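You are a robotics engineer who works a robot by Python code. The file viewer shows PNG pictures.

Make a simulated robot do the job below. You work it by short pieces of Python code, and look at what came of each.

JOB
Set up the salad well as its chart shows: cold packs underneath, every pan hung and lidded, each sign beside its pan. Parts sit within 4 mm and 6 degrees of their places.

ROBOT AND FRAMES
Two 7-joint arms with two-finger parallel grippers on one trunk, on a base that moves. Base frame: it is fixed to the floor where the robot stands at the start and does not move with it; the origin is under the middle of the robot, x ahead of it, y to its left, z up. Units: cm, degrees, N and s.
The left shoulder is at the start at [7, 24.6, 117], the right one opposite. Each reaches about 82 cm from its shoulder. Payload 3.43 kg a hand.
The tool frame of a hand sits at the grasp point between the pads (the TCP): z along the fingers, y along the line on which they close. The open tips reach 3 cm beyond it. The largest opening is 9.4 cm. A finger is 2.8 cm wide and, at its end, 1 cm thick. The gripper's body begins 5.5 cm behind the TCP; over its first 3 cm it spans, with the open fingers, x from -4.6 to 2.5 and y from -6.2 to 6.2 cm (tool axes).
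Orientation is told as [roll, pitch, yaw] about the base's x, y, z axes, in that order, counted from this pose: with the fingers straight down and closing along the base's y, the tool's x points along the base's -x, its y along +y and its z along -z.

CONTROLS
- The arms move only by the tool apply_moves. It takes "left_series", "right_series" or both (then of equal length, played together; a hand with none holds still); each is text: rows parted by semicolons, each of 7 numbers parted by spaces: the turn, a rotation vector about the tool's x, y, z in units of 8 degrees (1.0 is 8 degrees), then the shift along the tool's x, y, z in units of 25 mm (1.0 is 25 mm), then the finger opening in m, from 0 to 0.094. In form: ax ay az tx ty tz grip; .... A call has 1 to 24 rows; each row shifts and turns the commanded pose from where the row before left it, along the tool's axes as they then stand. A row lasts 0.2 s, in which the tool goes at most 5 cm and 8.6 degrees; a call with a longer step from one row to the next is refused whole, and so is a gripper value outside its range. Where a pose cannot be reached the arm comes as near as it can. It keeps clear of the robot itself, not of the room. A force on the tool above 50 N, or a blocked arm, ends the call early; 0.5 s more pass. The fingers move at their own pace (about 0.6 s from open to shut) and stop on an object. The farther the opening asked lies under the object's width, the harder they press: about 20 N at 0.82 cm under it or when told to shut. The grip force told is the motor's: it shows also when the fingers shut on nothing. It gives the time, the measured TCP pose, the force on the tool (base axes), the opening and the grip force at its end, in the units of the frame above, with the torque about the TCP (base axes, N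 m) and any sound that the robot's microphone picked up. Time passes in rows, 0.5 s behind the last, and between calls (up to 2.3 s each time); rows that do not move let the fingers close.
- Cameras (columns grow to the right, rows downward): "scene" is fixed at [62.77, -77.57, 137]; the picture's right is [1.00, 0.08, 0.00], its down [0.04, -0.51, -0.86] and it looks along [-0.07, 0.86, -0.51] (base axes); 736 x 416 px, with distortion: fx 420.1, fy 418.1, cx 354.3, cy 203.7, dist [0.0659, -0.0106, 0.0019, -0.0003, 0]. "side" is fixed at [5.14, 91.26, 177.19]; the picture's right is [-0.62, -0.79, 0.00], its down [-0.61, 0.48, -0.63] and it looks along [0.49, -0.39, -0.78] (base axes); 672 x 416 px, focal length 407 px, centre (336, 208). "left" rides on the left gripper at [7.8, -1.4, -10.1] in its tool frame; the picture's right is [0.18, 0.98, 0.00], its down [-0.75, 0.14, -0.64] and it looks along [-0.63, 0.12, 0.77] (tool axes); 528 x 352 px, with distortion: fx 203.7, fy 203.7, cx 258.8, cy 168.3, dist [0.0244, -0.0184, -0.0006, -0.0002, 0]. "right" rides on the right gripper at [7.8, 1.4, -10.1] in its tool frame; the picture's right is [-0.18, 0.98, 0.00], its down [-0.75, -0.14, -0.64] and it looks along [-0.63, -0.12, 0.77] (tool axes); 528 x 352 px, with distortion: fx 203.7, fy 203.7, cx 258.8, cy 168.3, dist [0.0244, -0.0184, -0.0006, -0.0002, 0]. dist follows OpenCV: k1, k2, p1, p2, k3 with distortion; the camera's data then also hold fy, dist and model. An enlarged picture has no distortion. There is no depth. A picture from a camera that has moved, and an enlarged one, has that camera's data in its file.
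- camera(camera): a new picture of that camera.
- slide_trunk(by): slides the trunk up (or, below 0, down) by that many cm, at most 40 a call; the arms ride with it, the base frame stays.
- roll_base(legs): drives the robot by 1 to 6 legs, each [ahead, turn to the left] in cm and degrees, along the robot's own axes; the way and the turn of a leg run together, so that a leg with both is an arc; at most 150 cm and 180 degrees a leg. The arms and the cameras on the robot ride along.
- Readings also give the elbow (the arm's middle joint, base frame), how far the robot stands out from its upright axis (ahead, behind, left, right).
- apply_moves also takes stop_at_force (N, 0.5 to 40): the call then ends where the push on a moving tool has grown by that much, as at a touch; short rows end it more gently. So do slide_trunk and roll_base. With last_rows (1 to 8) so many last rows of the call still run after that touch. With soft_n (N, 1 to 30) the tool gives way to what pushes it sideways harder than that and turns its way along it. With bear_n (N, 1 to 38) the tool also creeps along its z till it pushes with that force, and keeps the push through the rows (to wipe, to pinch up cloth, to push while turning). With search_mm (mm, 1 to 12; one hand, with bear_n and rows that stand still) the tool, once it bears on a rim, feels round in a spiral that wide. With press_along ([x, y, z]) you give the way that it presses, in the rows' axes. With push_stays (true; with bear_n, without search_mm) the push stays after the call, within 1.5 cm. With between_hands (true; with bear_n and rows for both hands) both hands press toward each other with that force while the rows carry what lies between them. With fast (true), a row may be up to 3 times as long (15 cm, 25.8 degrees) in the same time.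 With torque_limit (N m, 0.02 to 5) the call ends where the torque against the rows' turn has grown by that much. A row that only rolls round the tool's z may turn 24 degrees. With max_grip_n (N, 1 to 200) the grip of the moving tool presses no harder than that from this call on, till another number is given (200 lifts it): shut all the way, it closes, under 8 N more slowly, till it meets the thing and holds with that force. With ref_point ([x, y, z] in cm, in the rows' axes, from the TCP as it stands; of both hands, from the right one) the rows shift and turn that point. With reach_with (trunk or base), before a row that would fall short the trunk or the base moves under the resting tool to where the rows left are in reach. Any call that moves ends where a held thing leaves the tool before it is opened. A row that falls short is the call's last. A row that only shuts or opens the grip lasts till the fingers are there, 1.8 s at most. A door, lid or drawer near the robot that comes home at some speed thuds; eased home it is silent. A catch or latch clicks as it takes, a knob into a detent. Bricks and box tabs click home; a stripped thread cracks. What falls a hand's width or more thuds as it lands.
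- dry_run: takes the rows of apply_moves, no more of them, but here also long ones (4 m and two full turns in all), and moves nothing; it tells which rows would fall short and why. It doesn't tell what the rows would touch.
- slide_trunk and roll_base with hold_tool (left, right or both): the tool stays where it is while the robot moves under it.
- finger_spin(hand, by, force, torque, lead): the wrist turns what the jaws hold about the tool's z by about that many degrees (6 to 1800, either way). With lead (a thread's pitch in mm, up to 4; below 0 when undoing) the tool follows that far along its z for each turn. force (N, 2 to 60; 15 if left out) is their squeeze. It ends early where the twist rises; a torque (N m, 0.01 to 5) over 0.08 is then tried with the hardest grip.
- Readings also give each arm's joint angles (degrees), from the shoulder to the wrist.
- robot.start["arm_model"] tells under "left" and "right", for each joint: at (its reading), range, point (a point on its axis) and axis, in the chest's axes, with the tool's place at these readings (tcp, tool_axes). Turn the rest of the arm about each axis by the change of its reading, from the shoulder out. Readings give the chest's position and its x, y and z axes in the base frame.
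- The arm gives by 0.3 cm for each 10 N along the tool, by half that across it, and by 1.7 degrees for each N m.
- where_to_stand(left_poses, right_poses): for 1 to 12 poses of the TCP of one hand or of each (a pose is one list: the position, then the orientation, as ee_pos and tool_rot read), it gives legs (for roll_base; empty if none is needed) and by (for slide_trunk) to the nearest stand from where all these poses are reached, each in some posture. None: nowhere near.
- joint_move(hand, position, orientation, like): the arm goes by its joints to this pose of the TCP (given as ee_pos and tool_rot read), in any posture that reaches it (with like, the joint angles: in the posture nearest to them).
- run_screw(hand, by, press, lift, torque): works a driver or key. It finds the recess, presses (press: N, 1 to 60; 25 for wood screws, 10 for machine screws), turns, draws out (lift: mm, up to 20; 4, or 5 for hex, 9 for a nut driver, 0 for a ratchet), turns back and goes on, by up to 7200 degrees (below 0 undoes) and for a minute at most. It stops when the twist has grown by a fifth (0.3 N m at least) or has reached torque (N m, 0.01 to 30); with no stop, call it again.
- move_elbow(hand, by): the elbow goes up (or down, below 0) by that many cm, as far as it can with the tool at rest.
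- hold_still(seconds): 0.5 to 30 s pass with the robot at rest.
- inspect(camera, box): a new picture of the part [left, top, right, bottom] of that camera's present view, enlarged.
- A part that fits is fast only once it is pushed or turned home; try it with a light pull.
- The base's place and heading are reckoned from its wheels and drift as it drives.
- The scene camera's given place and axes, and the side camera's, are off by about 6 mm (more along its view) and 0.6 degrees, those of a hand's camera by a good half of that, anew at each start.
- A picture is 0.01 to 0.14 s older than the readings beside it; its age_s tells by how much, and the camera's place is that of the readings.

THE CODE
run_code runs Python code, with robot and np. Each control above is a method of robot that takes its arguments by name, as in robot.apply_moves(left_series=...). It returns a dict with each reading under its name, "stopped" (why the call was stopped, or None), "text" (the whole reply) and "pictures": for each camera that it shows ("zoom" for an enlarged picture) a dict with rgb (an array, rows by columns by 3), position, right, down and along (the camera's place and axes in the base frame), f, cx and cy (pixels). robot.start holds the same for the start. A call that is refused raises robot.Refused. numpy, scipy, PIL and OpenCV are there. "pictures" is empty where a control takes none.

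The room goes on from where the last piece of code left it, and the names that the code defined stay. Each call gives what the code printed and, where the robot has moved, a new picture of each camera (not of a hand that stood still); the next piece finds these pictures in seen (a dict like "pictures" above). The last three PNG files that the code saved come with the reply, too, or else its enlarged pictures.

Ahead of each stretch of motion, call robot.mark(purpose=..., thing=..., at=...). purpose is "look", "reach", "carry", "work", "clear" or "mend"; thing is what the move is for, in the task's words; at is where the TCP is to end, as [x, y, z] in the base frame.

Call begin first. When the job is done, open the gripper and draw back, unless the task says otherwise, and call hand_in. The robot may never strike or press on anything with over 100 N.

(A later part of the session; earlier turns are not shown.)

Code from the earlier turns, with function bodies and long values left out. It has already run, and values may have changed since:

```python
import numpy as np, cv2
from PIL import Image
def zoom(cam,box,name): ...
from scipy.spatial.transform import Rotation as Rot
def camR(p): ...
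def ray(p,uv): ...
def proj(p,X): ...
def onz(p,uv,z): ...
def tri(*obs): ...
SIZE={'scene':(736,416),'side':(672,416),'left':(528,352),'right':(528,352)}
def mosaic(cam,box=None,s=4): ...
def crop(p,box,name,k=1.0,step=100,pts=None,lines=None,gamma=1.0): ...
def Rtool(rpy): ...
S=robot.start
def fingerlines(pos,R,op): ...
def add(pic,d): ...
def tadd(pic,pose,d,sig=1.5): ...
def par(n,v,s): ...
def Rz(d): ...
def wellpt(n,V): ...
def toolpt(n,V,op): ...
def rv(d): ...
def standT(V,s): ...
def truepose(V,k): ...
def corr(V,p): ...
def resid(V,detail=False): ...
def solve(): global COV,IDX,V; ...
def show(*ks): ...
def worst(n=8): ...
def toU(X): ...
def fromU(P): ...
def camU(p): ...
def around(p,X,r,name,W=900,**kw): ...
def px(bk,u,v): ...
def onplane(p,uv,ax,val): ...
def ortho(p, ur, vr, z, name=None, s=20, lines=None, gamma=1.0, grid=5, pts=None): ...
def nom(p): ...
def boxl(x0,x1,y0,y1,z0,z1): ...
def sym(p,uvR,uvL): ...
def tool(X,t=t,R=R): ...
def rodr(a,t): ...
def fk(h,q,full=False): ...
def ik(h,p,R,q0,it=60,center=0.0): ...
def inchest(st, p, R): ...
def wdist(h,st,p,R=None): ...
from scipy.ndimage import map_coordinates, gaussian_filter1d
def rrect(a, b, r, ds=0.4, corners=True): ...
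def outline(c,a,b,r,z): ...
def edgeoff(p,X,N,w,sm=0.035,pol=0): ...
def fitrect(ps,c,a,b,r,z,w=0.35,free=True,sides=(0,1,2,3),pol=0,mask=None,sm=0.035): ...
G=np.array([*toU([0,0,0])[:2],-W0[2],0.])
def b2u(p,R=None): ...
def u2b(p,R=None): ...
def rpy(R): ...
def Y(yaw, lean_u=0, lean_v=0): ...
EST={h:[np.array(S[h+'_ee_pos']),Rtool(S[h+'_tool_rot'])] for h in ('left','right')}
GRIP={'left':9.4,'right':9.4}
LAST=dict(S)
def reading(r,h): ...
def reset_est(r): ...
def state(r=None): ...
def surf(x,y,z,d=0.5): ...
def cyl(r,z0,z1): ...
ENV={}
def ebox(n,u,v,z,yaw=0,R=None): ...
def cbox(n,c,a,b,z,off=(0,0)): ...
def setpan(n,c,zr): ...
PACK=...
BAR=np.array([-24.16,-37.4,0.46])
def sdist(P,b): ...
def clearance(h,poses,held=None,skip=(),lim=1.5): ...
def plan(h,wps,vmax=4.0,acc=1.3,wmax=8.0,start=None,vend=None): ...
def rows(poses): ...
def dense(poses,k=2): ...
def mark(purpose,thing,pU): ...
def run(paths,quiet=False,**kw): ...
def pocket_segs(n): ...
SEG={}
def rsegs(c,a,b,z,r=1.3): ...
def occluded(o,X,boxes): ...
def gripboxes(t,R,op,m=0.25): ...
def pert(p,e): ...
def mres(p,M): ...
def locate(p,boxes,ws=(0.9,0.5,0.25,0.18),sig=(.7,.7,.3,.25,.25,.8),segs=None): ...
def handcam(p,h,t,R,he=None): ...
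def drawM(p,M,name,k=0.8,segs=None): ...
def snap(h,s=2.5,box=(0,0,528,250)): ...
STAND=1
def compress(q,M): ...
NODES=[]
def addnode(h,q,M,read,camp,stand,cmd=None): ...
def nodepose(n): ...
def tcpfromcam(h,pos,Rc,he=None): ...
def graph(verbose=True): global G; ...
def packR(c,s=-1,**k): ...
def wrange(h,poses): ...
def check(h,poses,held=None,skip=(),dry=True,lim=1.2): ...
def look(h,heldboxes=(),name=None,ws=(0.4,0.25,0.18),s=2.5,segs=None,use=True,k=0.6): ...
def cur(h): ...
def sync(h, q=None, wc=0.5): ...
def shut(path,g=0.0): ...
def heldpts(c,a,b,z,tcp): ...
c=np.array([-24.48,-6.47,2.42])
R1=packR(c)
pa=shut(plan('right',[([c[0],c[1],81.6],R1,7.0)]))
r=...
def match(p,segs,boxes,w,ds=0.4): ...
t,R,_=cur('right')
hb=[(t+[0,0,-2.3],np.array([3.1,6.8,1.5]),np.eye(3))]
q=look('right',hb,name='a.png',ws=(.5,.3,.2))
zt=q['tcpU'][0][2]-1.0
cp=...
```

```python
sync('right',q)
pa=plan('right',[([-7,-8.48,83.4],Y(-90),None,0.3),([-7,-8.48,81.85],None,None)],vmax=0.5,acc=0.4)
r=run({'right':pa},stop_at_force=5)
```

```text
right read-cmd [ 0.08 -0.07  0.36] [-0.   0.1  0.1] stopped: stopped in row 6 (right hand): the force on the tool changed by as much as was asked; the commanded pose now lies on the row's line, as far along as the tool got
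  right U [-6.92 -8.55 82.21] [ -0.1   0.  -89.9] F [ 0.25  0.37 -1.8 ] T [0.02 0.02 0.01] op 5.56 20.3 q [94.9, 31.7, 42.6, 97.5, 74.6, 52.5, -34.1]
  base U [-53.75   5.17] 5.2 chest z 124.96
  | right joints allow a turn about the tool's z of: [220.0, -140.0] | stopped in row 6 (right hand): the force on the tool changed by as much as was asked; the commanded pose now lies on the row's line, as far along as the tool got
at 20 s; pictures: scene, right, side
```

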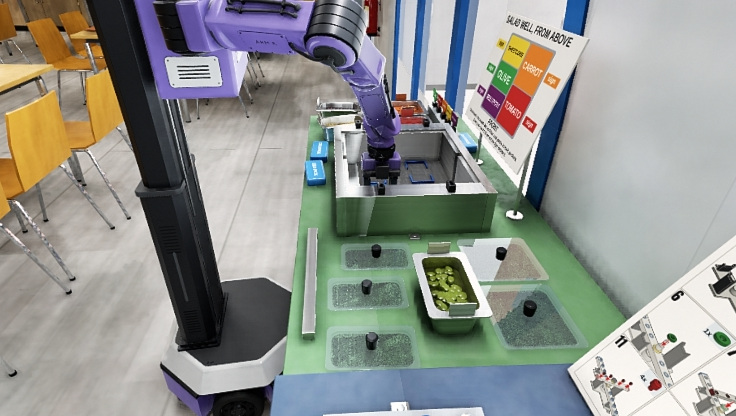

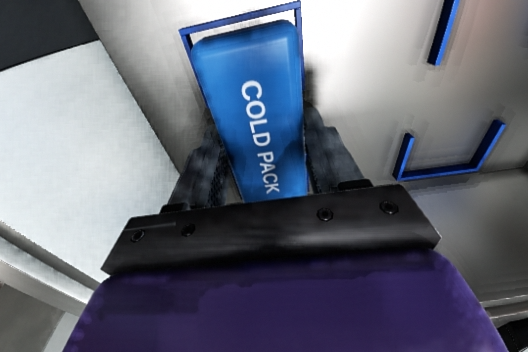

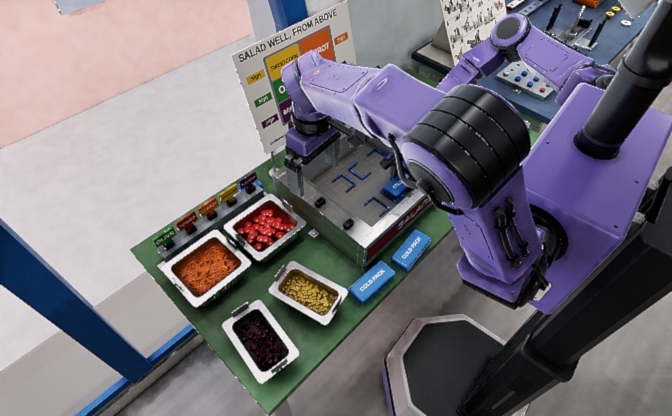

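```python
def run(paths,quiet=False,**kw):
    n=max(len(p) for p in paths.values()); paths={h:p+[p[-1]]*(n-len(p)) for h,p in paths.items()}
    assert n<=25,n
    r=robot.apply_moves(**{h+'_series':rows(p) for h,p in paths.items()},**kw); LAST.update(r)
    for h,p in paths.items():
        pm,Rm=reading(r,h); end=p[-1]
        if r['stopped']:
            D=dense(p,20); pu=b2u(pm); end=D[int(np.argmin([np.linalg.norm(x[0]-pu) for x in D]))]
        pe,Re=u2b(*end[:2]); e=pm-pe; er=np.degrees(Rot.from_matrix(Rm@Re.T).as_rotvec()); GRIP[h]=end[2]
        EST[h]=[pm,Rm] if (np.linalg.norm(e)>0.7 or np.linalg.norm(er)>1.5) else [pe,Re]
        if not quiet:
            p_,R_=b2u(pm,Rm); Rg=Rz(G[2])
            print(h,'U',p_,rpy(R_).round(1),'read-cmd',Rg@e,(Rg@er).round(1),'F',(Rg@r[h+'_force']).round(1),'T',Rg@r[h+'_ft_torque'],'op',r[h+'_opening'],r[h+'_finger_force'],'q',np.round(r[h+'_joint angles']).astype(int).tolist(),'chest',r['chest position'][2])
    extra=[l for l in r['text'].split('\n') if not any(l.startswith(k) for k in ('left_','right_','clock','trunk','robot x','stands','chest')) and 'joints allow' not in l]
    if extra and not quiet: print('  |',' | '.join(extra)[:400])
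    return r
def opened(h,g):
    p,R,g0=cur(h); return [(p,R,g0),(p,R,g)]
def join(a,b): return a+b[1:]
EST['right']=list(u2b([-7,-8.48,82.15],Y(-90)))
mark('clear','first cold pack',[-7,-8.48,88])
cbox('P1',(-7,-8.48,0),2.75,6.38,(78.5,81.1))
c=PACK['P2'].copy(); c[0]=-24.6; R2=packR(c)
pa=opened('right',7.0); pa=join(pa,plan('right',[([-7,-8.48,87],None,None)],start=pa[-1]))
o=opened('right',7.0)
pa=join(o,plan('right',[([-7,-8.48,95.5],None,None,5),([c[0],c[1],95.5],R2,None,3),([c[0],c[1],81.6],None,None)],start=o[-1]))
mark('reach','second cold pack',[c[0],c[1],81.6])
if check('right',pa):
    r=run({'right':shut(pa)})
    if 5.0<r['right_opening']<5.9 and not r['stopped']:
        sync('right'); held=heldpts(c,2.75,6.38,(78.05,80.6),cur('right')); del ENV['P2']
        mark('carry','second cold pack',[7,-8.48,82.1])
        pb=plan('right',[([c[0],c[1],95],None,None,3),([7,-8.48,95],Y(-90),None,6),([7,-8.48,84.0],None,None)])
        if check('right',pb,held): r=run({'right':pb})
```

```text
right 17 rows; wrist (np.float64(35.5), np.float64(45.7)) clearance: [('fing/P1', -1.27, 0.0), ('fing/table', 0.56, 17.0), ('fing/floor', 0.6, 0.0), ('fing/P2', 0.67, 15.0), ('fing/wallF', 0.92, 13.0), ('rail/wallF', 0.97, 15.5)]
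  dry: every row is in reach
right U [-24.5    9.    81.72] [ -0.1  -0.2 -84.6] read-cmd [ 0.1  -0.2   0.12] [-0.2  0.1 -0.4] F [0.2 0.5 0.7] T [ 0.15 -0.    0.01] op 5.56 20.3 q [90, 1, 47, 107, 60, 58, 5] chest 124.97
right 18 rows; wrist (np.float64(36.4), np.float64(57.1)) clearance: [('held/table', 0.01, 0.0), ('fing/table', 0.59, 0.0), ('rail/wallF', 0.94, 0.0)]
  dry: every row is in reach
right U [ 7.19 -8.56 84.  ] [  0.    0.3 -89.8] read-cmd [ 0.19 -0.08 -0.  ] [0.3 0.  0.2] F [-0.8  0.1 -1.6] T [-0.01  0.    0.  ] op 5.56 20.3 q [86, 21, 52, 60, 92, 64, -68] chest 124.97
at 29 s; pictures: scene, right, side
```

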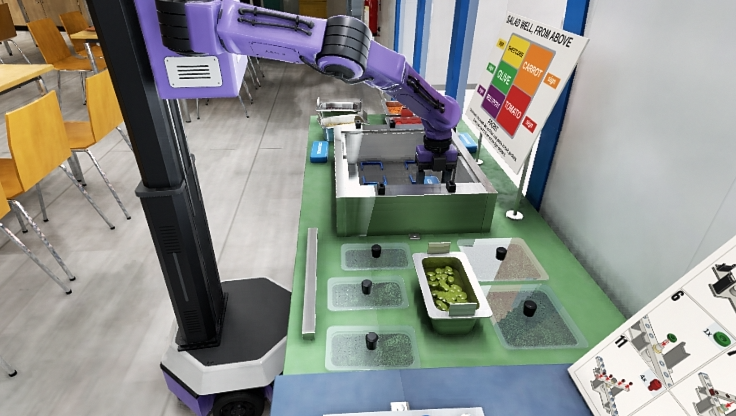

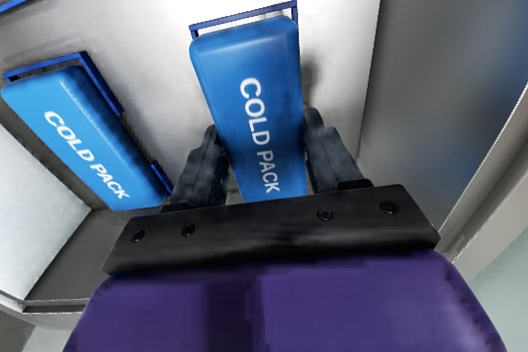

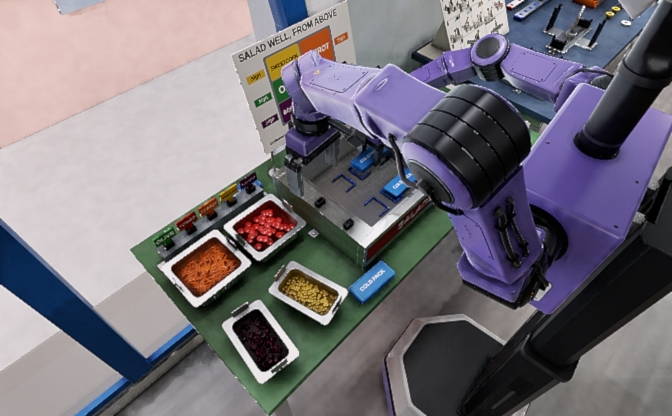

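```python
NOM={'scene':camU(dict(S['pictures']['scene'],cam='scene')),'side':camU(dict(S['pictures']['side'],cam='side'))}
def fz(cam,X,r):
    p=NOM[cam]; c=proj(p,X)[0]; d=(np.array(X)-p['position'])@p['along']; W,H=SIZE[cam]; h=max(r*p['f']/d,W/12)
    box=[c[0]-h,c[1]-h*H/W,c[0]+h,c[1]+h*H/W]; box=[int(np.clip(round(v),0,m)) for v,m in zip(box,(W,H,W,H))]
    z=robot.inspect(camera=cam,box=box)['pictures']['zoom']; return camU(dict(z,cam=cam))
def hstack(ims,name):
    H=max(i.shape[0] for i in ims); Image.fromarray(np.hstack([np.pad(i,((0,H-i.shape[0]),(0,4),(0,0))) for i in ims])).save(name)
t,R,_=cur('right'); hb=[(t+[0,0,-2.3],np.array([3.0,6.5,1.4]),np.eye(3))]
q=look('right',hb,ws=(.4,.3,.2))
zt=83.05; L=[outline(np.array([7,-8.48,0]),2.72,6.35,.6,0)]
a=fz('scene',[7,-8.5,82],12); b=fz('side',[7,-8.5,82],12)
hstack([ortho(p,[2,12],[-16,0],zt-0.15,s=28,lines=L,grid=2) for p in (q,a,b)],'a.png')
```

```text
locate: n 44 inl 0.95 shift [-0.18 -0.14 -0.01 -0.    0.04 -0.08]
 graph cost 10.0 nodes 7 G [-70.48 -19.35  -7.61   0.01] HE [ 0.47 -0.4  -0.2  -0.07 -0.17 -0.15] [-0.11 -0.24 -0.01  0.24 -0.24  0.25] sd [0.05 0.02 0.11] [0.04 0.02 0.11] last noise [-0.03 -0.   -0.02  0.    0.01 -0.01]
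 TCP by camera [ 6.99 -8.69 84.  ] [ -0.04   0.3  -89.88] | read [ 7.17 -8.56 83.99] | camread [ 6.92 -8.81 84.07] | cmd [ 6.99 -8.48 84.  ] [  0.     0.   -90.01]
at 29 s; pictures: a.png
```

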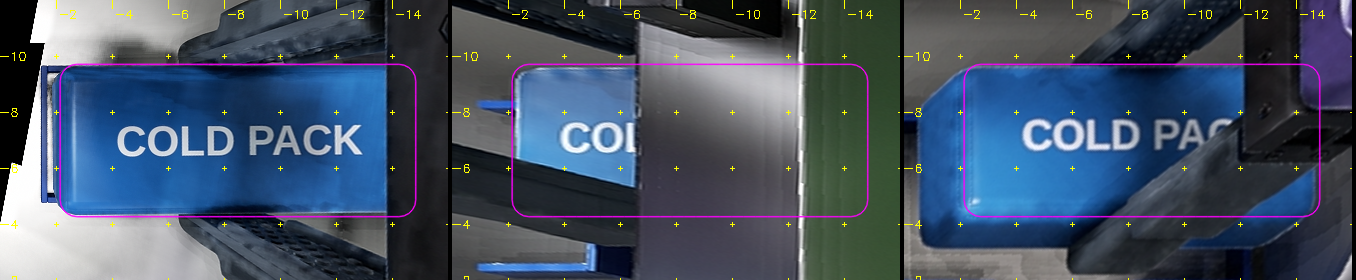

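```python
t,R,_=cur('right')
pa=plan('right',[([t[0]-0.02,t[1]+0.03,81.85],None,None)],vmax=0.5,acc=0.4)
r=run({'right':pa},stop_at_force=4)
ok=r['right_ee_pos'][2]<82.45
cbox('P2',(7,-8.48,0),2.75,6.38,(78.5,81.1))
o=opened('right',7.0); Rb=Y(BAR[2]-90)
pr=join(o,plan('right',[([7,-8.48,97],None,None,6),([BAR[0],BAR[1],96],Rb,4.6,6),([BAR[0],BAR[1],86],None,4.4)],start=o[-1]))
okr=check('right',pr)
c=PACK['P3'].copy(); gp=np.array([c[0]-0.3,c[1]+0.9,81.6])
for s in (1,-1):
    pl=plan('left',[([gp[0]+3,gp[1]+3,103],Y(c[2]+60*s),7.5,8),([gp[0],gp[1],92],packR(c,s),6.9)]); check('left',pl)
    check('left',plan('left',[(gp,None,None)],start=pl[-1]),dry=False)
```

```text
right U [ 7.09 -8.56 82.91] [ -0.2   0.1 -90.1] read-cmd [ 0.12 -0.09  0.01] [ 0.1  0.2 -0.1] F [ 0.6  0.5 -2.9] T [0.03 0.01 0.  ] op 5.56 19.9 q [85, 20, 53, 58, 92, 64, -69] chest 124.96
  | stopped in row 5 (right hand): the force on the tool changed by as much as was asked; the commanded pose now lies on the row's line, as far along as the tool got
right 20 rows; wrist (np.float64(30.1), np.float64(57.5)) clearance: [('fing/P2', -1.19, 0.0)]
  dry: every row is in reach
left 14 rows; wrist (np.float64(28.5), np.float64(40.4)) clearance: []
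  dry: every row is in reach
left 7 rows; wrist (np.float64(29.4), np.float64(35.6)) clearance: [('fing/P3', 0.36, 5.0), ('rail/wallF', 0.4, 7.0), ('rail/deckL', 0.4, 7.0), ('fing/table', 0.56, 7.0), ('fing/wallF', 0.91, 2.5), ('fing/deckL', 0.91, 2.5)]
left 16 rows; wrist (np.float64(28.5), np.float64(40.4)) clearance: []
  dry: every row is in reach
left 7 rows; wrist (np.float64(29.4), np.float64(35.6)) clearance: [('fing/P3', 0.36, 5.0), ('rail/wallF', 0.4, 7.0), ('rail/deckL', 0.4, 7.0), ('fing/table', 0.56, 7.0), ('fing/wallF', 0.91, 2.5), ('fing/deckL', 0.91, 2.5)]
at 31 s; pictures: scene, right, side
```

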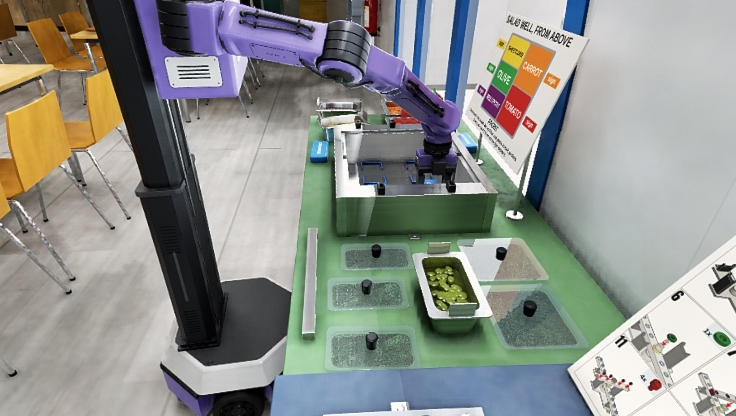

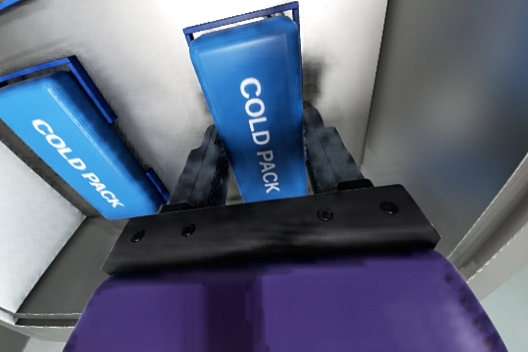

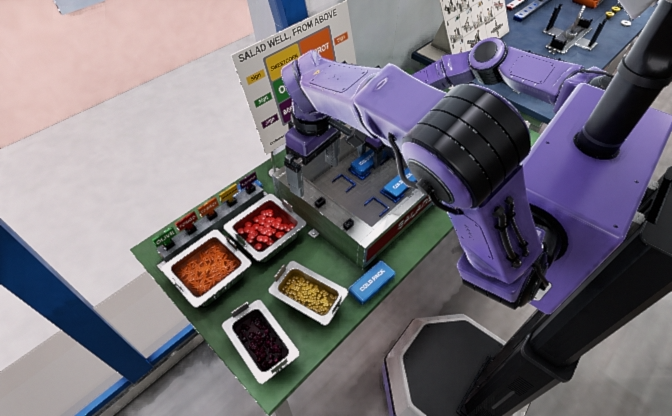

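```python
t,R,_=cur('right'); hb=[(t+[0,0,-2.3],np.array([3.0,6.5,1.4]),np.eye(3))]
q=look('right',hb,ws=(.3,.2),use=False)
a=fz('scene',[7,-8.5,81],12); b=fz('side',[7,-8.5,81],12)
def rect(c,a,b,z): return outline(np.array(c,float),a,b,0.01,z)
Lp=[rect((7,-8.48,0),2.93,6.63,79.3),rect((7,-8.48,0),3.23,6.93,79.3)]
hstack([ortho(q,[2,12],[-9,0],79.3,s=50,lines=Lp,grid=1),ortho(b,[2,12],[-18,0],79.3,s=50,lines=Lp,grid=1)],'a.png')
hstack([ortho(p,[3,11],[-16,0],81.9,s=36,lines=[outline(np.array([7,-8.48,0]),2.72,6.35,.6,0)],grid=2) for p in (q,b)],'b.png')
```

```text
locate: n 38 inl 1.00 shift [-0.07 -0.11  0.01  0.03 -0.    0.02]
 TCP by camera [ 7.02 -8.67 82.92] [ -0.2    0.13 -90.08] | read [ 7.09 -8.56 82.91] | camread [ 6.92 -8.81 84.07] | cmd [ 6.98 -8.47 82.91] [  0.     0.   -90.01]
at 31 s; pictures: a.png, b.png
```

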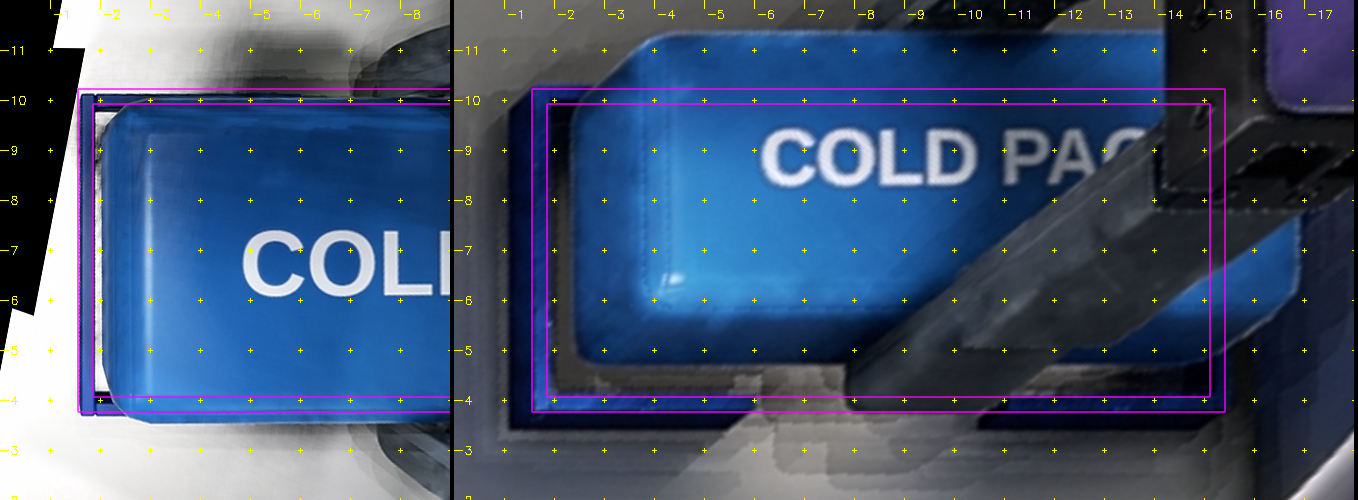

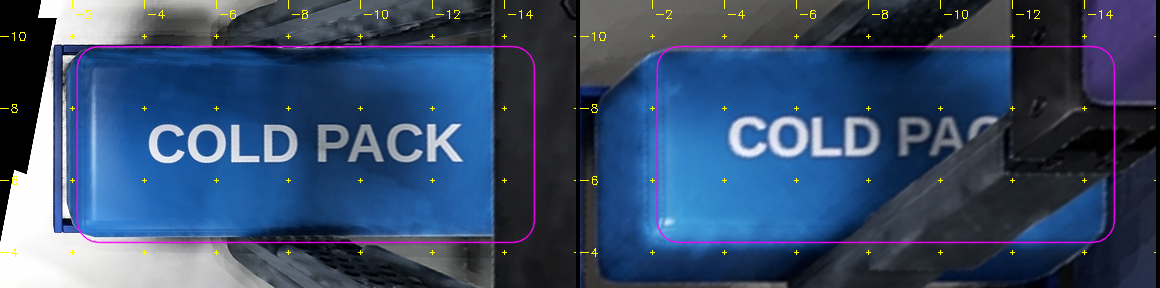

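```python
t,R,_=cur('right')
pa=plan('right',[([t[0]-0.15,t[1]+0.04,83.0],None,None,0.05),([t[0]-0.15,t[1]+0.04,81.85],None,None)],vmax=0.35,acc=0.3)
r=run({'right':pa},stop_at_force=4)
```

```text
right U [ 7.1  -8.58 82.12] [  0.    0.1 -89.9] read-cmd [ 0.27 -0.15  0.01] [0.1 0.  0.1] F [-0.4  0.1 -1.9] T [-0.04  0.02  0.01] op 5.56 19.8 q [84, 19, 53, 56, 92, 64, -69] chest 124.96
  | stopped in row 6 (right hand): the force on the tool changed by as much as was asked; the commanded pose now lies on the row's line, as far along as the tool got
at 33 s; pictures: scene, right, side
```

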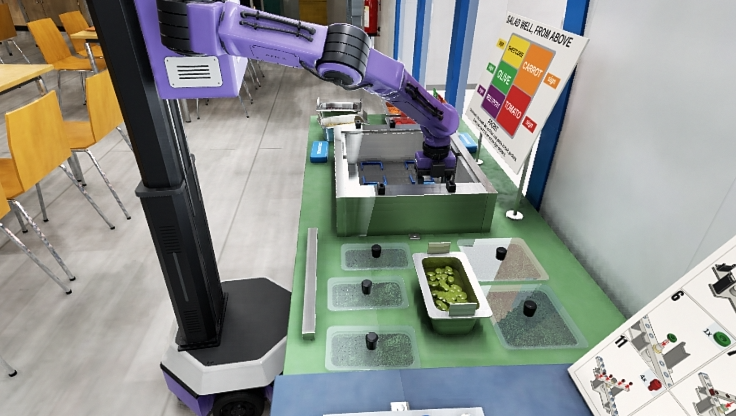

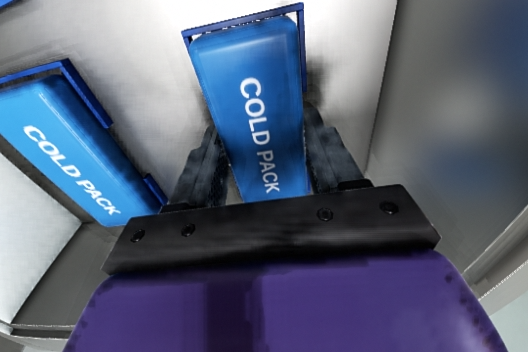

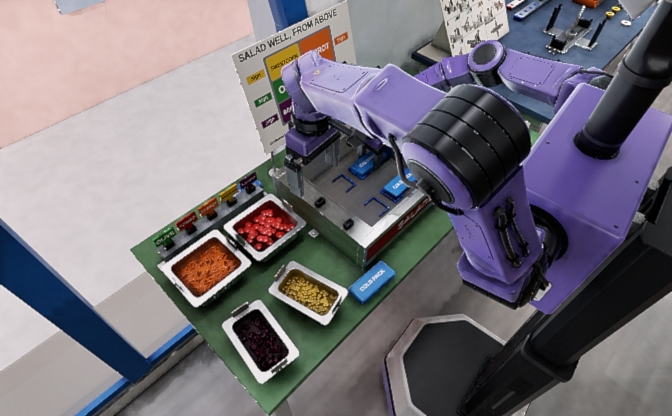

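```python
EST['right']=list(u2b([7.0,-8.6,82.12],Y(-90)))
o=opened('right',7.0)
pr=join(o,plan('right',[([7,-8.6,97],None,None,6),([BAR[0],BAR[1],96],Rb,4.6,6),([BAR[0],BAR[1],86],None,4.4)],start=o[-1]))
pl=plan('left',[([gp[0]+3,gp[1]+3,103],Y(c[2]+60),7.5,8),([gp[0],gp[1],92],packR(c,1),6.9)]); pl=[pl[0]]*(len(pr)-len(pl))+pl
mark('reach','third cold pack and middle bar',gp)
print(robot.dry_run(right_series=rows(pr),left_series=rows(pl))['text'])
r=run({'right':pr,'left':pl})
q=look('left',name='a.png',ws=(.4,.3,.2))
cp=fitrect([q],PACK['P3'],2.75,6.38,0.6,80.15,pol=-1,free=False,sides=(0,1,2),w=0.3)[0]
_=ortho(q,[-29,-17],[16,34],80.3,'b.png',s=30,lines=[outline(cp,2.72,6.35,.6,0)],grid=2)
```

```text
every row is in reach
right U [-24.32 -37.35  86.02] [  0.1   0.2 -89.6] read-cmd [-0.16  0.05  0.02] [ 0.2 -0.1 -0.1] F [ 0.4  0.5 -1.4] T [0.03 0.01 0.02] op 4.48 0.1 q [121, 130, 34, 126, 28, 93, -104] chest 124.82
left U [-23.78  25.46  91.98] [ 0.  -0.1 87.6] read-cmd [-0.1  -0.14 -0.02] [ 0.1 -0.   0.1] F [-0.7  0.6  0.2] T [-0.03 -0.01  0.01] op 6.91 0.0 q [139, -11, 12, 136, 9, -3, 91] chest 124.82
 locate: n 192 inl 0.96 shift [-0.06 -0.11  0.2   0.11  0.18  0.13]
 graph cost 12.5 nodes 8 G [-70.47 -19.41  -7.57   0.02] HE [ 0.48 -0.39 -0.22 -0.07 -0.18 -0.15] [-0.1  -0.23 -0.    0.24 -0.23  0.28] sd [0.04 0.02 0.11] [0.04 0.02 0.11] last noise [-0.05 -0.06  0.05  0.03 -0.01  0.04]
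 TCP by camera [-23.88  25.37  92.18] [ 0.18 -0.19 87.72] | read [-23.8   25.43  91.99] | camread [-23.81  25.52  92.12] | cmd [-23.71  25.57  92.01] [ 0.    0.   87.49]
fit c [-23.43  24.79  -2.31] size 5.50 x 12.76 inl 0.58 side med [0.01, 0.0, 0.09]
at 37 s; pictures: scene, right, left, side, a.png, b.png
```

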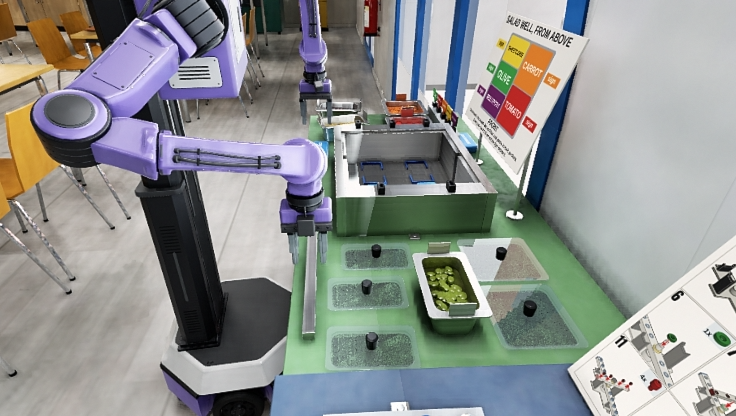

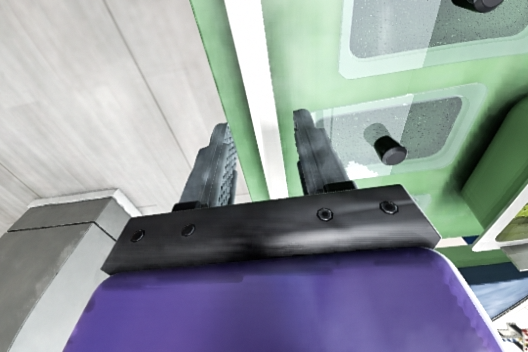

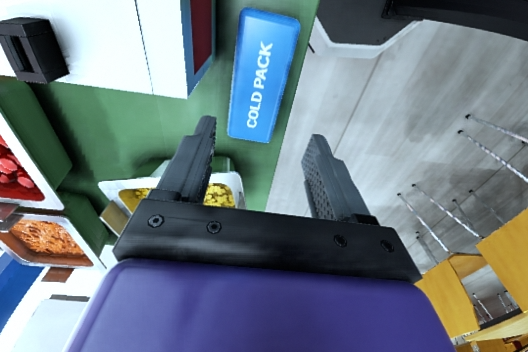

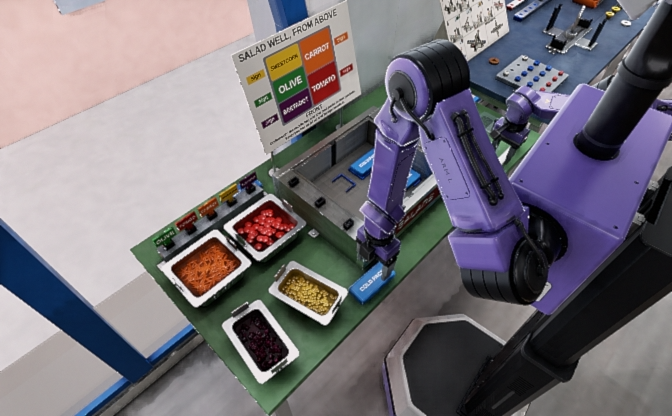

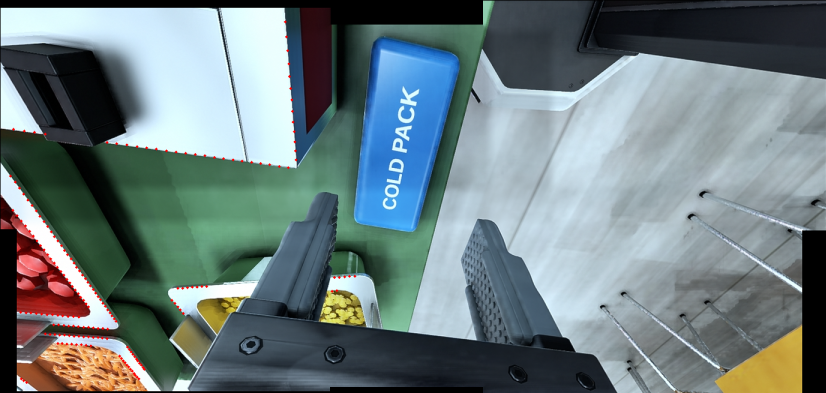

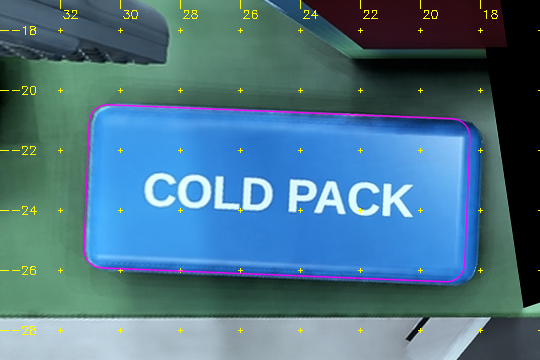

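```python
sync('left',q); c=np.array([-23.43,24.75,-2.45]); gp=np.array([-23.72,25.65,81.6])
pa=plan('left',[([gp[0],gp[1],88],packR(c,1),6.9,1),(gp,None,None)],vmax=2.5); check('left',pa,dry=False)
r=run({'left':shut(pa)})
if 5.0<r['left_opening']<5.9 and not r['stopped']:
    c2=np.array([gp[0],24.76,c[2]]); held=heldpts(c2,2.75,6.38,(78.05,80.6),cur('left')); del ENV['P3']
    mark('carry','third cold pack',[-7,9.38,82.1])
    pb=plan('left',[([gp[0]-.3,gp[1],95],None,None,3),([-7,9.38,95],Y(90),None,5),([-7,9.38,83.6],None,None)])
    if check('left',pb,held): r=run({'left':pb})
```

```text
left 7 rows; wrist (np.float64(29.3), np.float64(35.5)) clearance: [('fing/P3', 0.32, 7.0), ('rail/wallF', 0.43, 5.0), ('rail/deckL', 0.43, 5.0), ('fing/table', 0.56, 7.0), ('fing/wallF', 0.94, 2.5), ('fing/deckL', 0.94, 2.5)]
left U [-23.73  25.81  81.53] [ 0.   0.  87.5] read-cmd [-0.01  0.16 -0.07] [ 0.  0. -0.] F [ 0.8 -0.1 -1.1] T [0.05 0.   0.04] op 5.56 20.5 q [115, -12, 7, 122, 6, 10, 86] chest 124.82
left 15 rows; wrist (np.float64(29.3), np.float64(52.1)) clearance: [('held/table', 0.01, 0.0), ('rail/wallF', 0.43, 0.0), ('rail/deckL', 0.43, 0.0), ('fing/table', 0.56, 0.0), ('held/sock_beet', 0.8, 8.5)]
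  dry: every row is in reach
left U [-6.9   9.31 83.46] [-0.1  0.  89.8] read-cmd [ 0.1  -0.07 -0.14] [-0.  -0.1 -0.2] F [ 0.6 -0.9 -0.5] T [ 0.01 -0.01  0.02] op 5.56 20.2 q [98, -4, 38, 79, 103, 49, -40] chest 124.68
at 45 s; pictures: scene, left, side
```

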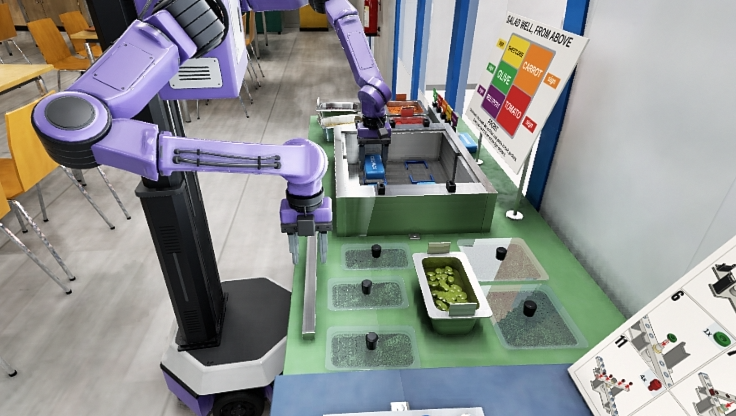

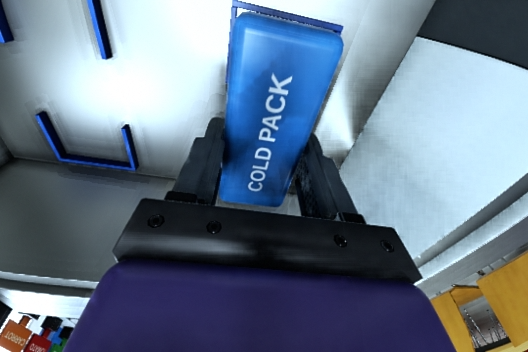

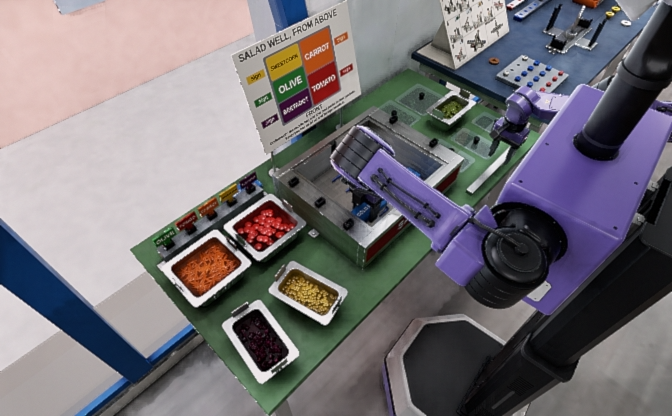

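```python
t,R,_=cur('left'); hb=[(t+[0,-0.9,-2.3],np.array([2.9,6.5,1.4]),np.eye(3))]
q=look('left',hb,ws=(.3,.2))
a=fz('scene',[-7,8.5,81],12)
ct=np.array([-7,8.48,0]); Lp=[rect(ct,2.93,6.63,79.3),rect(ct,3.23,6.93,79.3),rect((7,8.48,0),3.23,6.93,79.3)]
hstack([ortho(q,[-11,11],[0,17],79.3,s=36,lines=Lp,grid=1),ortho(a,[-11,11],[0,17],79.3,s=36,lines=Lp,grid=1)],'a.png')
zt=q['tcpU'][0][2]-1.0
hstack([ortho(p,[-11,-3],[0,17],zt,s=36,lines=[outline(ct,2.6,6.25,.6,0)],grid=1) for p in (q,a)],'b.png')
```

```text
locate: n 48 inl 1.00 shift [ 0.01  0.16 -0.09 -0.04  0.05  0.09]
 graph cost 14.4 nodes 9 G [-70.48 -19.4   -7.56   0.01] HE [ 0.47 -0.39 -0.19 -0.08 -0.18 -0.14] [-0.11 -0.23 -0.01  0.24 -0.23  0.28] sd [0.04 0.02 0.11] [0.04 0.02 0.11] last noise [-0.02  0.03 -0.09 -0.01  0.04 -0.01]
 TCP by camera [-6.91  9.45 83.4 ] [-0.06  0.03 89.93] | read [-6.91  9.32 83.45] | camread [-6.9   9.49 83.58] | cmd [-7.01  9.39 83.59] [ 0.  0. 90.]
at 45 s; pictures: a.png, b.png
```

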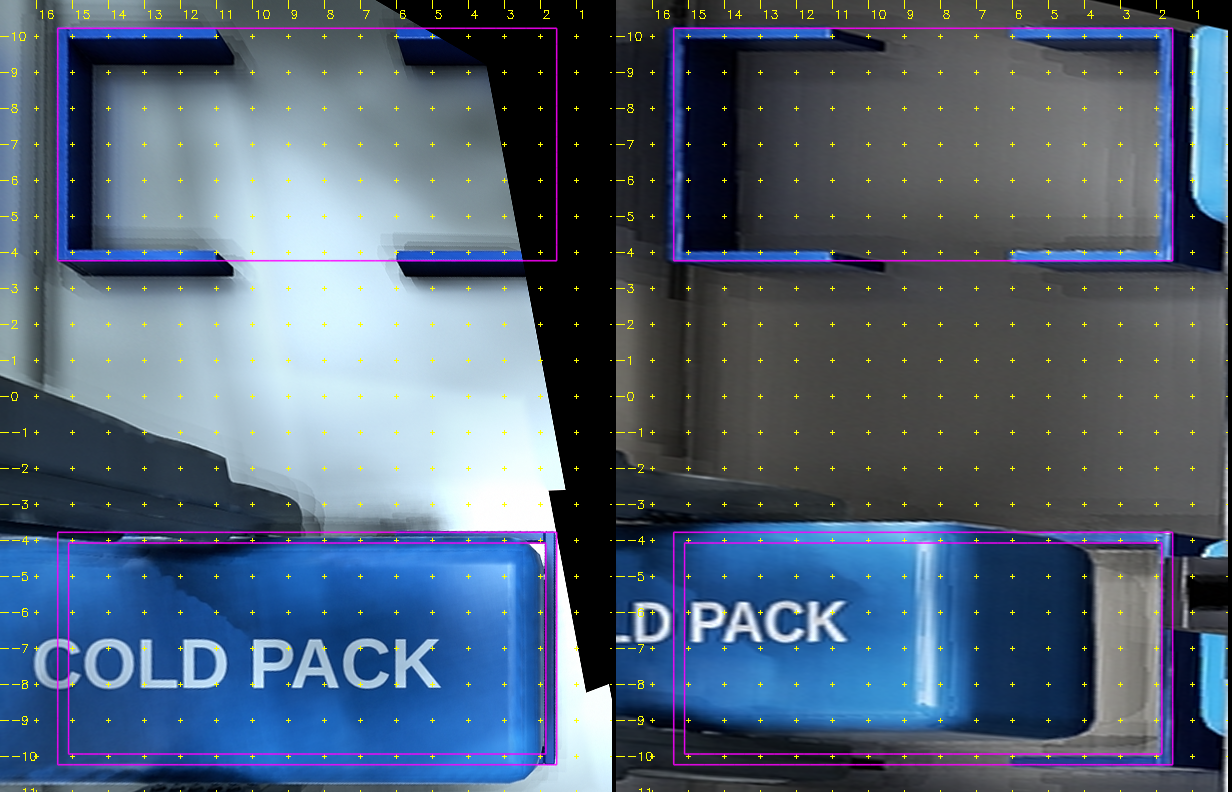

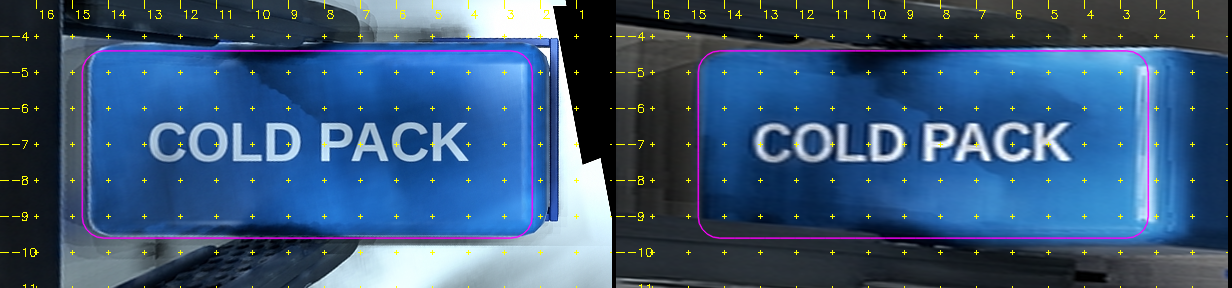

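```python
t,R,_=cur('left'); d=np.array([-0.09,0.08,0])
pa=plan('left',[(t+d+[0,0,-0.3],None,None,0.1),([*(t+d)[:2],81.85],None,None)],vmax=0.45,acc=0.35)
r=run({'left':pa},stop_at_force=4)
```

```text
left U [-7.02  9.47 82.07] [-0.1  0.1 89.8] read-cmd [0.08 0.01 0.  ] [-0.1 -0.1 -0.2] F [ 0.   0.3 -1.7] T [0.02 0.02 0.02] op 5.56 20.3 q [96, -5, 38, 77, 102, 48, -40] chest 124.68
  | stopped in row 6 (left hand): the force on the tool changed by as much as was asked; the commanded pose now lies on the row's line, as far along as the tool got
at 47 s; pictures: scene, left, side
```

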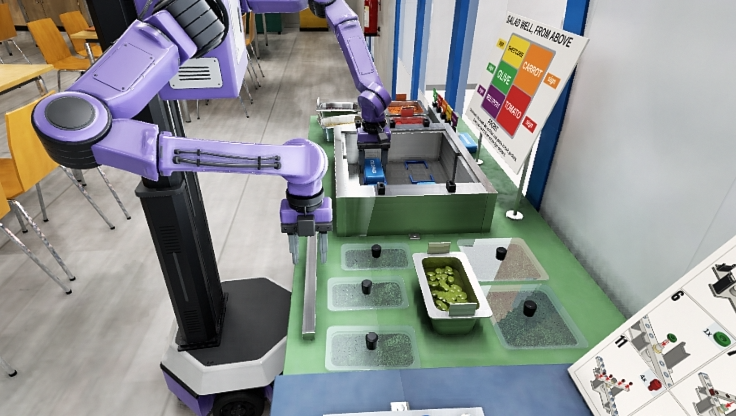

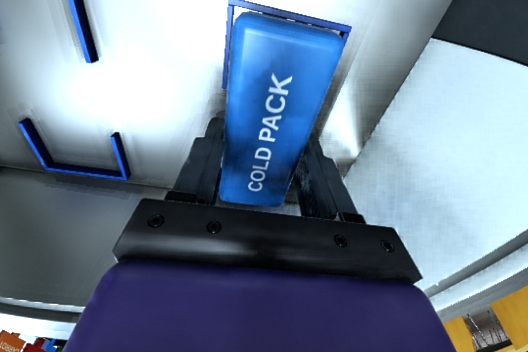

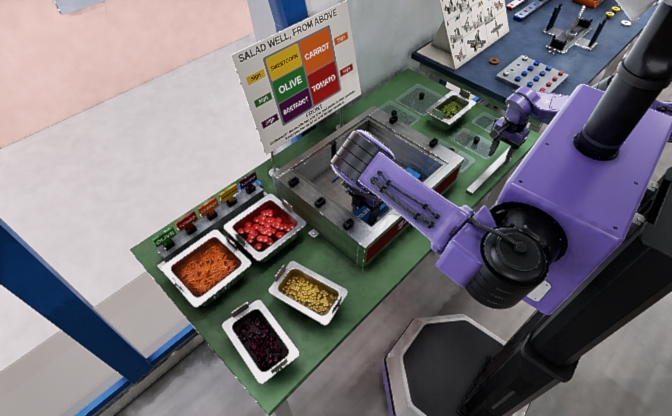

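```python
EST['left']=list(u2b([-7.0,9.5,82.07],Y(90)))
cbox('P3',(-7,8.48,0),2.75,6.38,(78.5,81.1))
o=opened('left',7.0)
mark('clear','third cold pack',[-15,44,112])
pl=join(o,plan('left',[([-7,9.5,98],None,None,7),([-15,44,112],Y(100),3.0)],start=o[-1]))
if check('left',pl): r=run({'left':pl})
state()
q=look('right',ws=(.4,.3,.2),name='a.png')
cb=fitrect([q],BAR,1.11,16.2,0.1,79.68,w=0.25,sides=(0,2),mask=lambda X:(X[:,1]>-42)&(X[:,1]<-27))[0]
```

```text
left 18 rows; wrist (np.float64(36.8), np.float64(52.8)) clearance: [('fing/P3', -1.24, 0.0), ('fing/floor', 0.52, 1.0), ('fing/table', 1.03, 1.0)]
  dry: every row is in reach
left U [-15.03  44.2  112.12] [ -0.4   0.3 100.2] read-cmd [-0.03  0.2   0.12] [-0.2 -0.4  0.2] F [-0.7 -0.   0. ] T [-0.01  0.01  0.01] op 2.97 0.1 q [170, 56, 7, 118, 95, 84, -81] chest 124.73
  left U [-15.03  44.2  112.12] [ -0.4   0.3 100.2] F [-0.71 -0.01  0.  ] T [-0.01  0.01  0.01] op 2.97 0.1 q [170.2, 55.6, 6.7, 118.3, 94.8, 83.5, -80.8]
  right U [-24.31 -37.34  86.  ] [  0.1   0.2 -89.6] F [-0.35 -0.36  1.2 ] T [ 0.01  0.01 -0.01] op 4.48 0.0 q [121.6, 130.8, 33.4, 125.6, 26.9, 93.5, -104.5]
  base U [-53.78   5.13] 5.2 chest z 124.73
 locate: n 114 inl 0.89 shift [ 0.1  -0.14  0.07  0.11  0.11  0.01]
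 graph cost 15.3 nodes 10 G [-70.45 -19.45  -7.52   0.01] HE [ 0.46 -0.39 -0.19 -0.08 -0.18 -0.12] [-0.1  -0.23 -0.02  0.24 -0.23  0.31] sd [0.04 0.02 0.11] [0.04 0.02 0.11] last noise [ 0.06  0.01  0.03  0.   -0.01  0.01]
 TCP by camera [-24.23 -37.46  86.05] [ -0.01   0.31 -89.53] | read [-24.27 -37.35  86.  ] | camread [-24.35 -37.52  85.96] | cmd [-24.11 -37.43  86.  ] [  0.     0.   -89.46]
fit c [-24.17 -37.4    0.53] size 2.15 x 32.40 inl 1.00 side med [-0.0, -0.01]
at 51 s; pictures: scene, left, side, a.png
```

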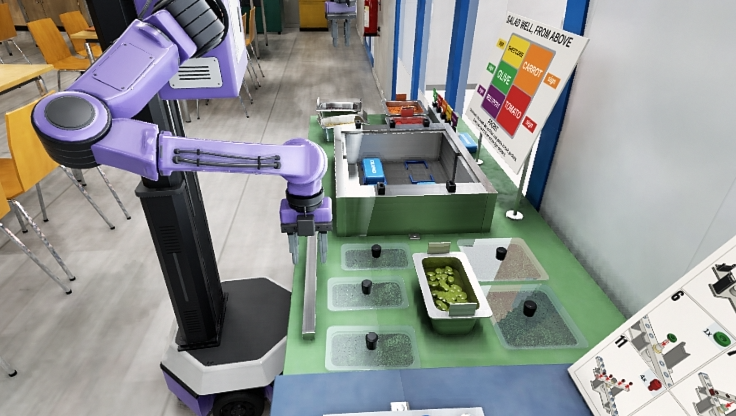

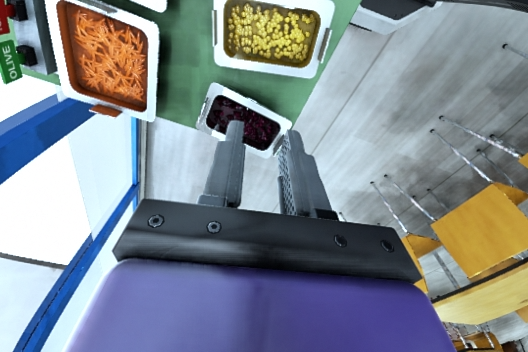

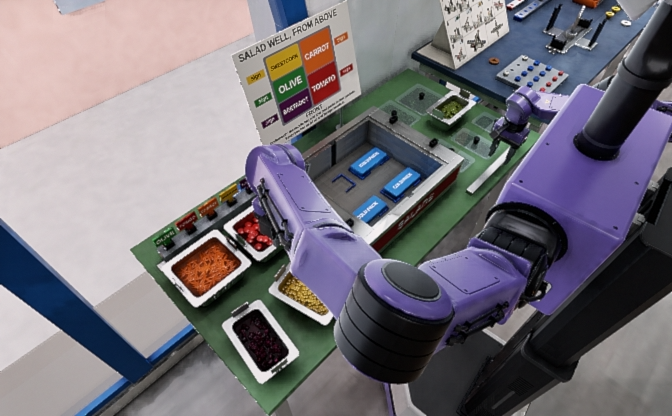

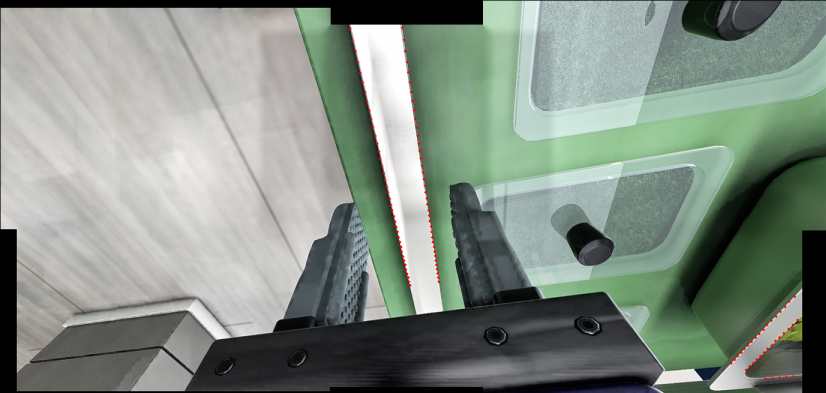

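```python
sync('right',q)
mark('reach','middle bar',[-24.17,-37.4,81.35])
pa=plan('right',[([-24.17,-37.4,81.35],Y(-89.5),4.4)],vmax=2)
r=run({'right':shut(pa)})
if 1.8<r['right_opening']<2.5 and not r['stopped']:
    sync('right'); held=heldpts(BAR,1.1,16.2,(78.05,79.68),cur('right')); del ENV['bar']; del SEG['bar']
    mark('carry','middle bar',[0,0,90])
    pb=plan('right',[([-22.5,-36,98],None,None,6),([0,0,99],Y(0),None,4),([0,0,92.9],None,None)],vmax=3.6)
    if check('right',pb,held): r=run({'right':pb})
```

```text
right U [-24.18 -37.31  81.26] [  0.1   0.2 -89.5] read-cmd [-0.01  0.09 -0.09] [ 0.2 -0.1 -0. ] F [ 0.7  0.  -0.4] T [-0.06 -0.01  0.  ] op 2.17 20.4 q [127, 131, 24, 119, 25, 87, -102] chest 124.67
right 21 rows; wrist (np.float64(29.2), np.float64(50.2)) clearance: [('held/table', 0.01, 0.0), ('fing/table', 0.28, 0.0), ('held/wallF', 0.67, 21.0), ('held/wallB', 0.69, 21.0)]
  dry: every row is in reach
right U [-0.16  0.13 92.8 ] [-0.3  0.3  0.1] read-cmd [-0.16  0.13 -0.1 ] [-0.3  0.3  0.1] F [ 0.6 -0.1 -2.1] T [-0.01 -0.01  0.  ] op 2.17 19.8 q [100, 21, 54, 85, 85, 71, -138] chest 124.84
at 58 s; pictures: scene, right, side
```

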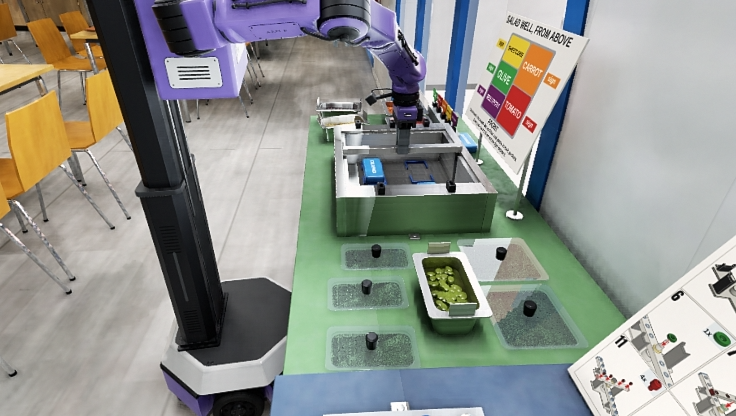

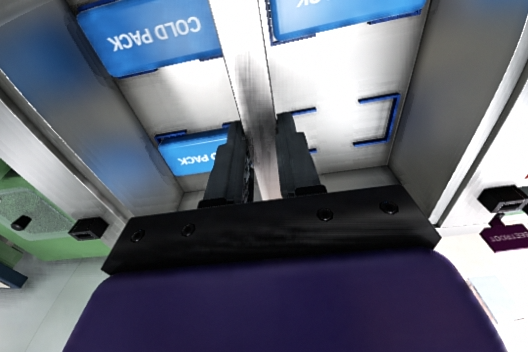

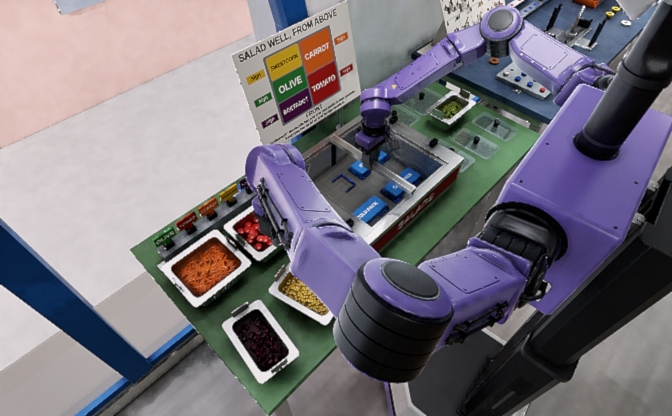

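```python
def boxw(c,a,b,z0,z1):
    L=[outline(np.array(c,float),a,b,0.001,z) for z in (z0,z1)]; R2=Rz(c[2])
    return L+[np.array([R2@[x,y,z]+[c[0],c[1],0] for z in (z0,z1)]) for x in (-a,a) for y in (-b,b)]
def view(p,X,r,W=420,lines=None,gamma=0.8,asp=1.0):
    c=proj(p,X)[0]; d=(np.array(X)-p['position'])@p['along']; h=r*p['f']/d; k=W/(2*h); x0,y0=c[0]-h,c[1]-h*asp
    im=cv2.warpAffine(p['rgb'],np.array([[k,0,-k*x0],[0,k,-k*y0]]),(W,int(W*asp)),flags=cv2.INTER_CUBIC); im=np.ascontiguousarray((255*(im/255.)**gamma).astype(np.uint8))
    for L in (lines or []): cv2.polylines(im,[np.round((proj(p,L)-[x0,y0])*k*16).astype(np.int32)],False,(255,0,255),1,cv2.LINE_AA,4)
    return im,([x0,y0],k)
CE={(cam,s):fz(cam,[s*15.5,0,90],6) for cam in ('scene','side') for s in (1,-1)}
VW={k:view(p,[k[1]*15.7,0,89.8],3,W=600,asp=0.85) for k,p in CE.items()}
Image.fromarray(np.vstack([np.hstack([VW[(cam,s)][0] for s in (-1,1)]) for cam in ('scene','side')])).save('a.png')
```

```text
at 58 s; pictures: a.png
```

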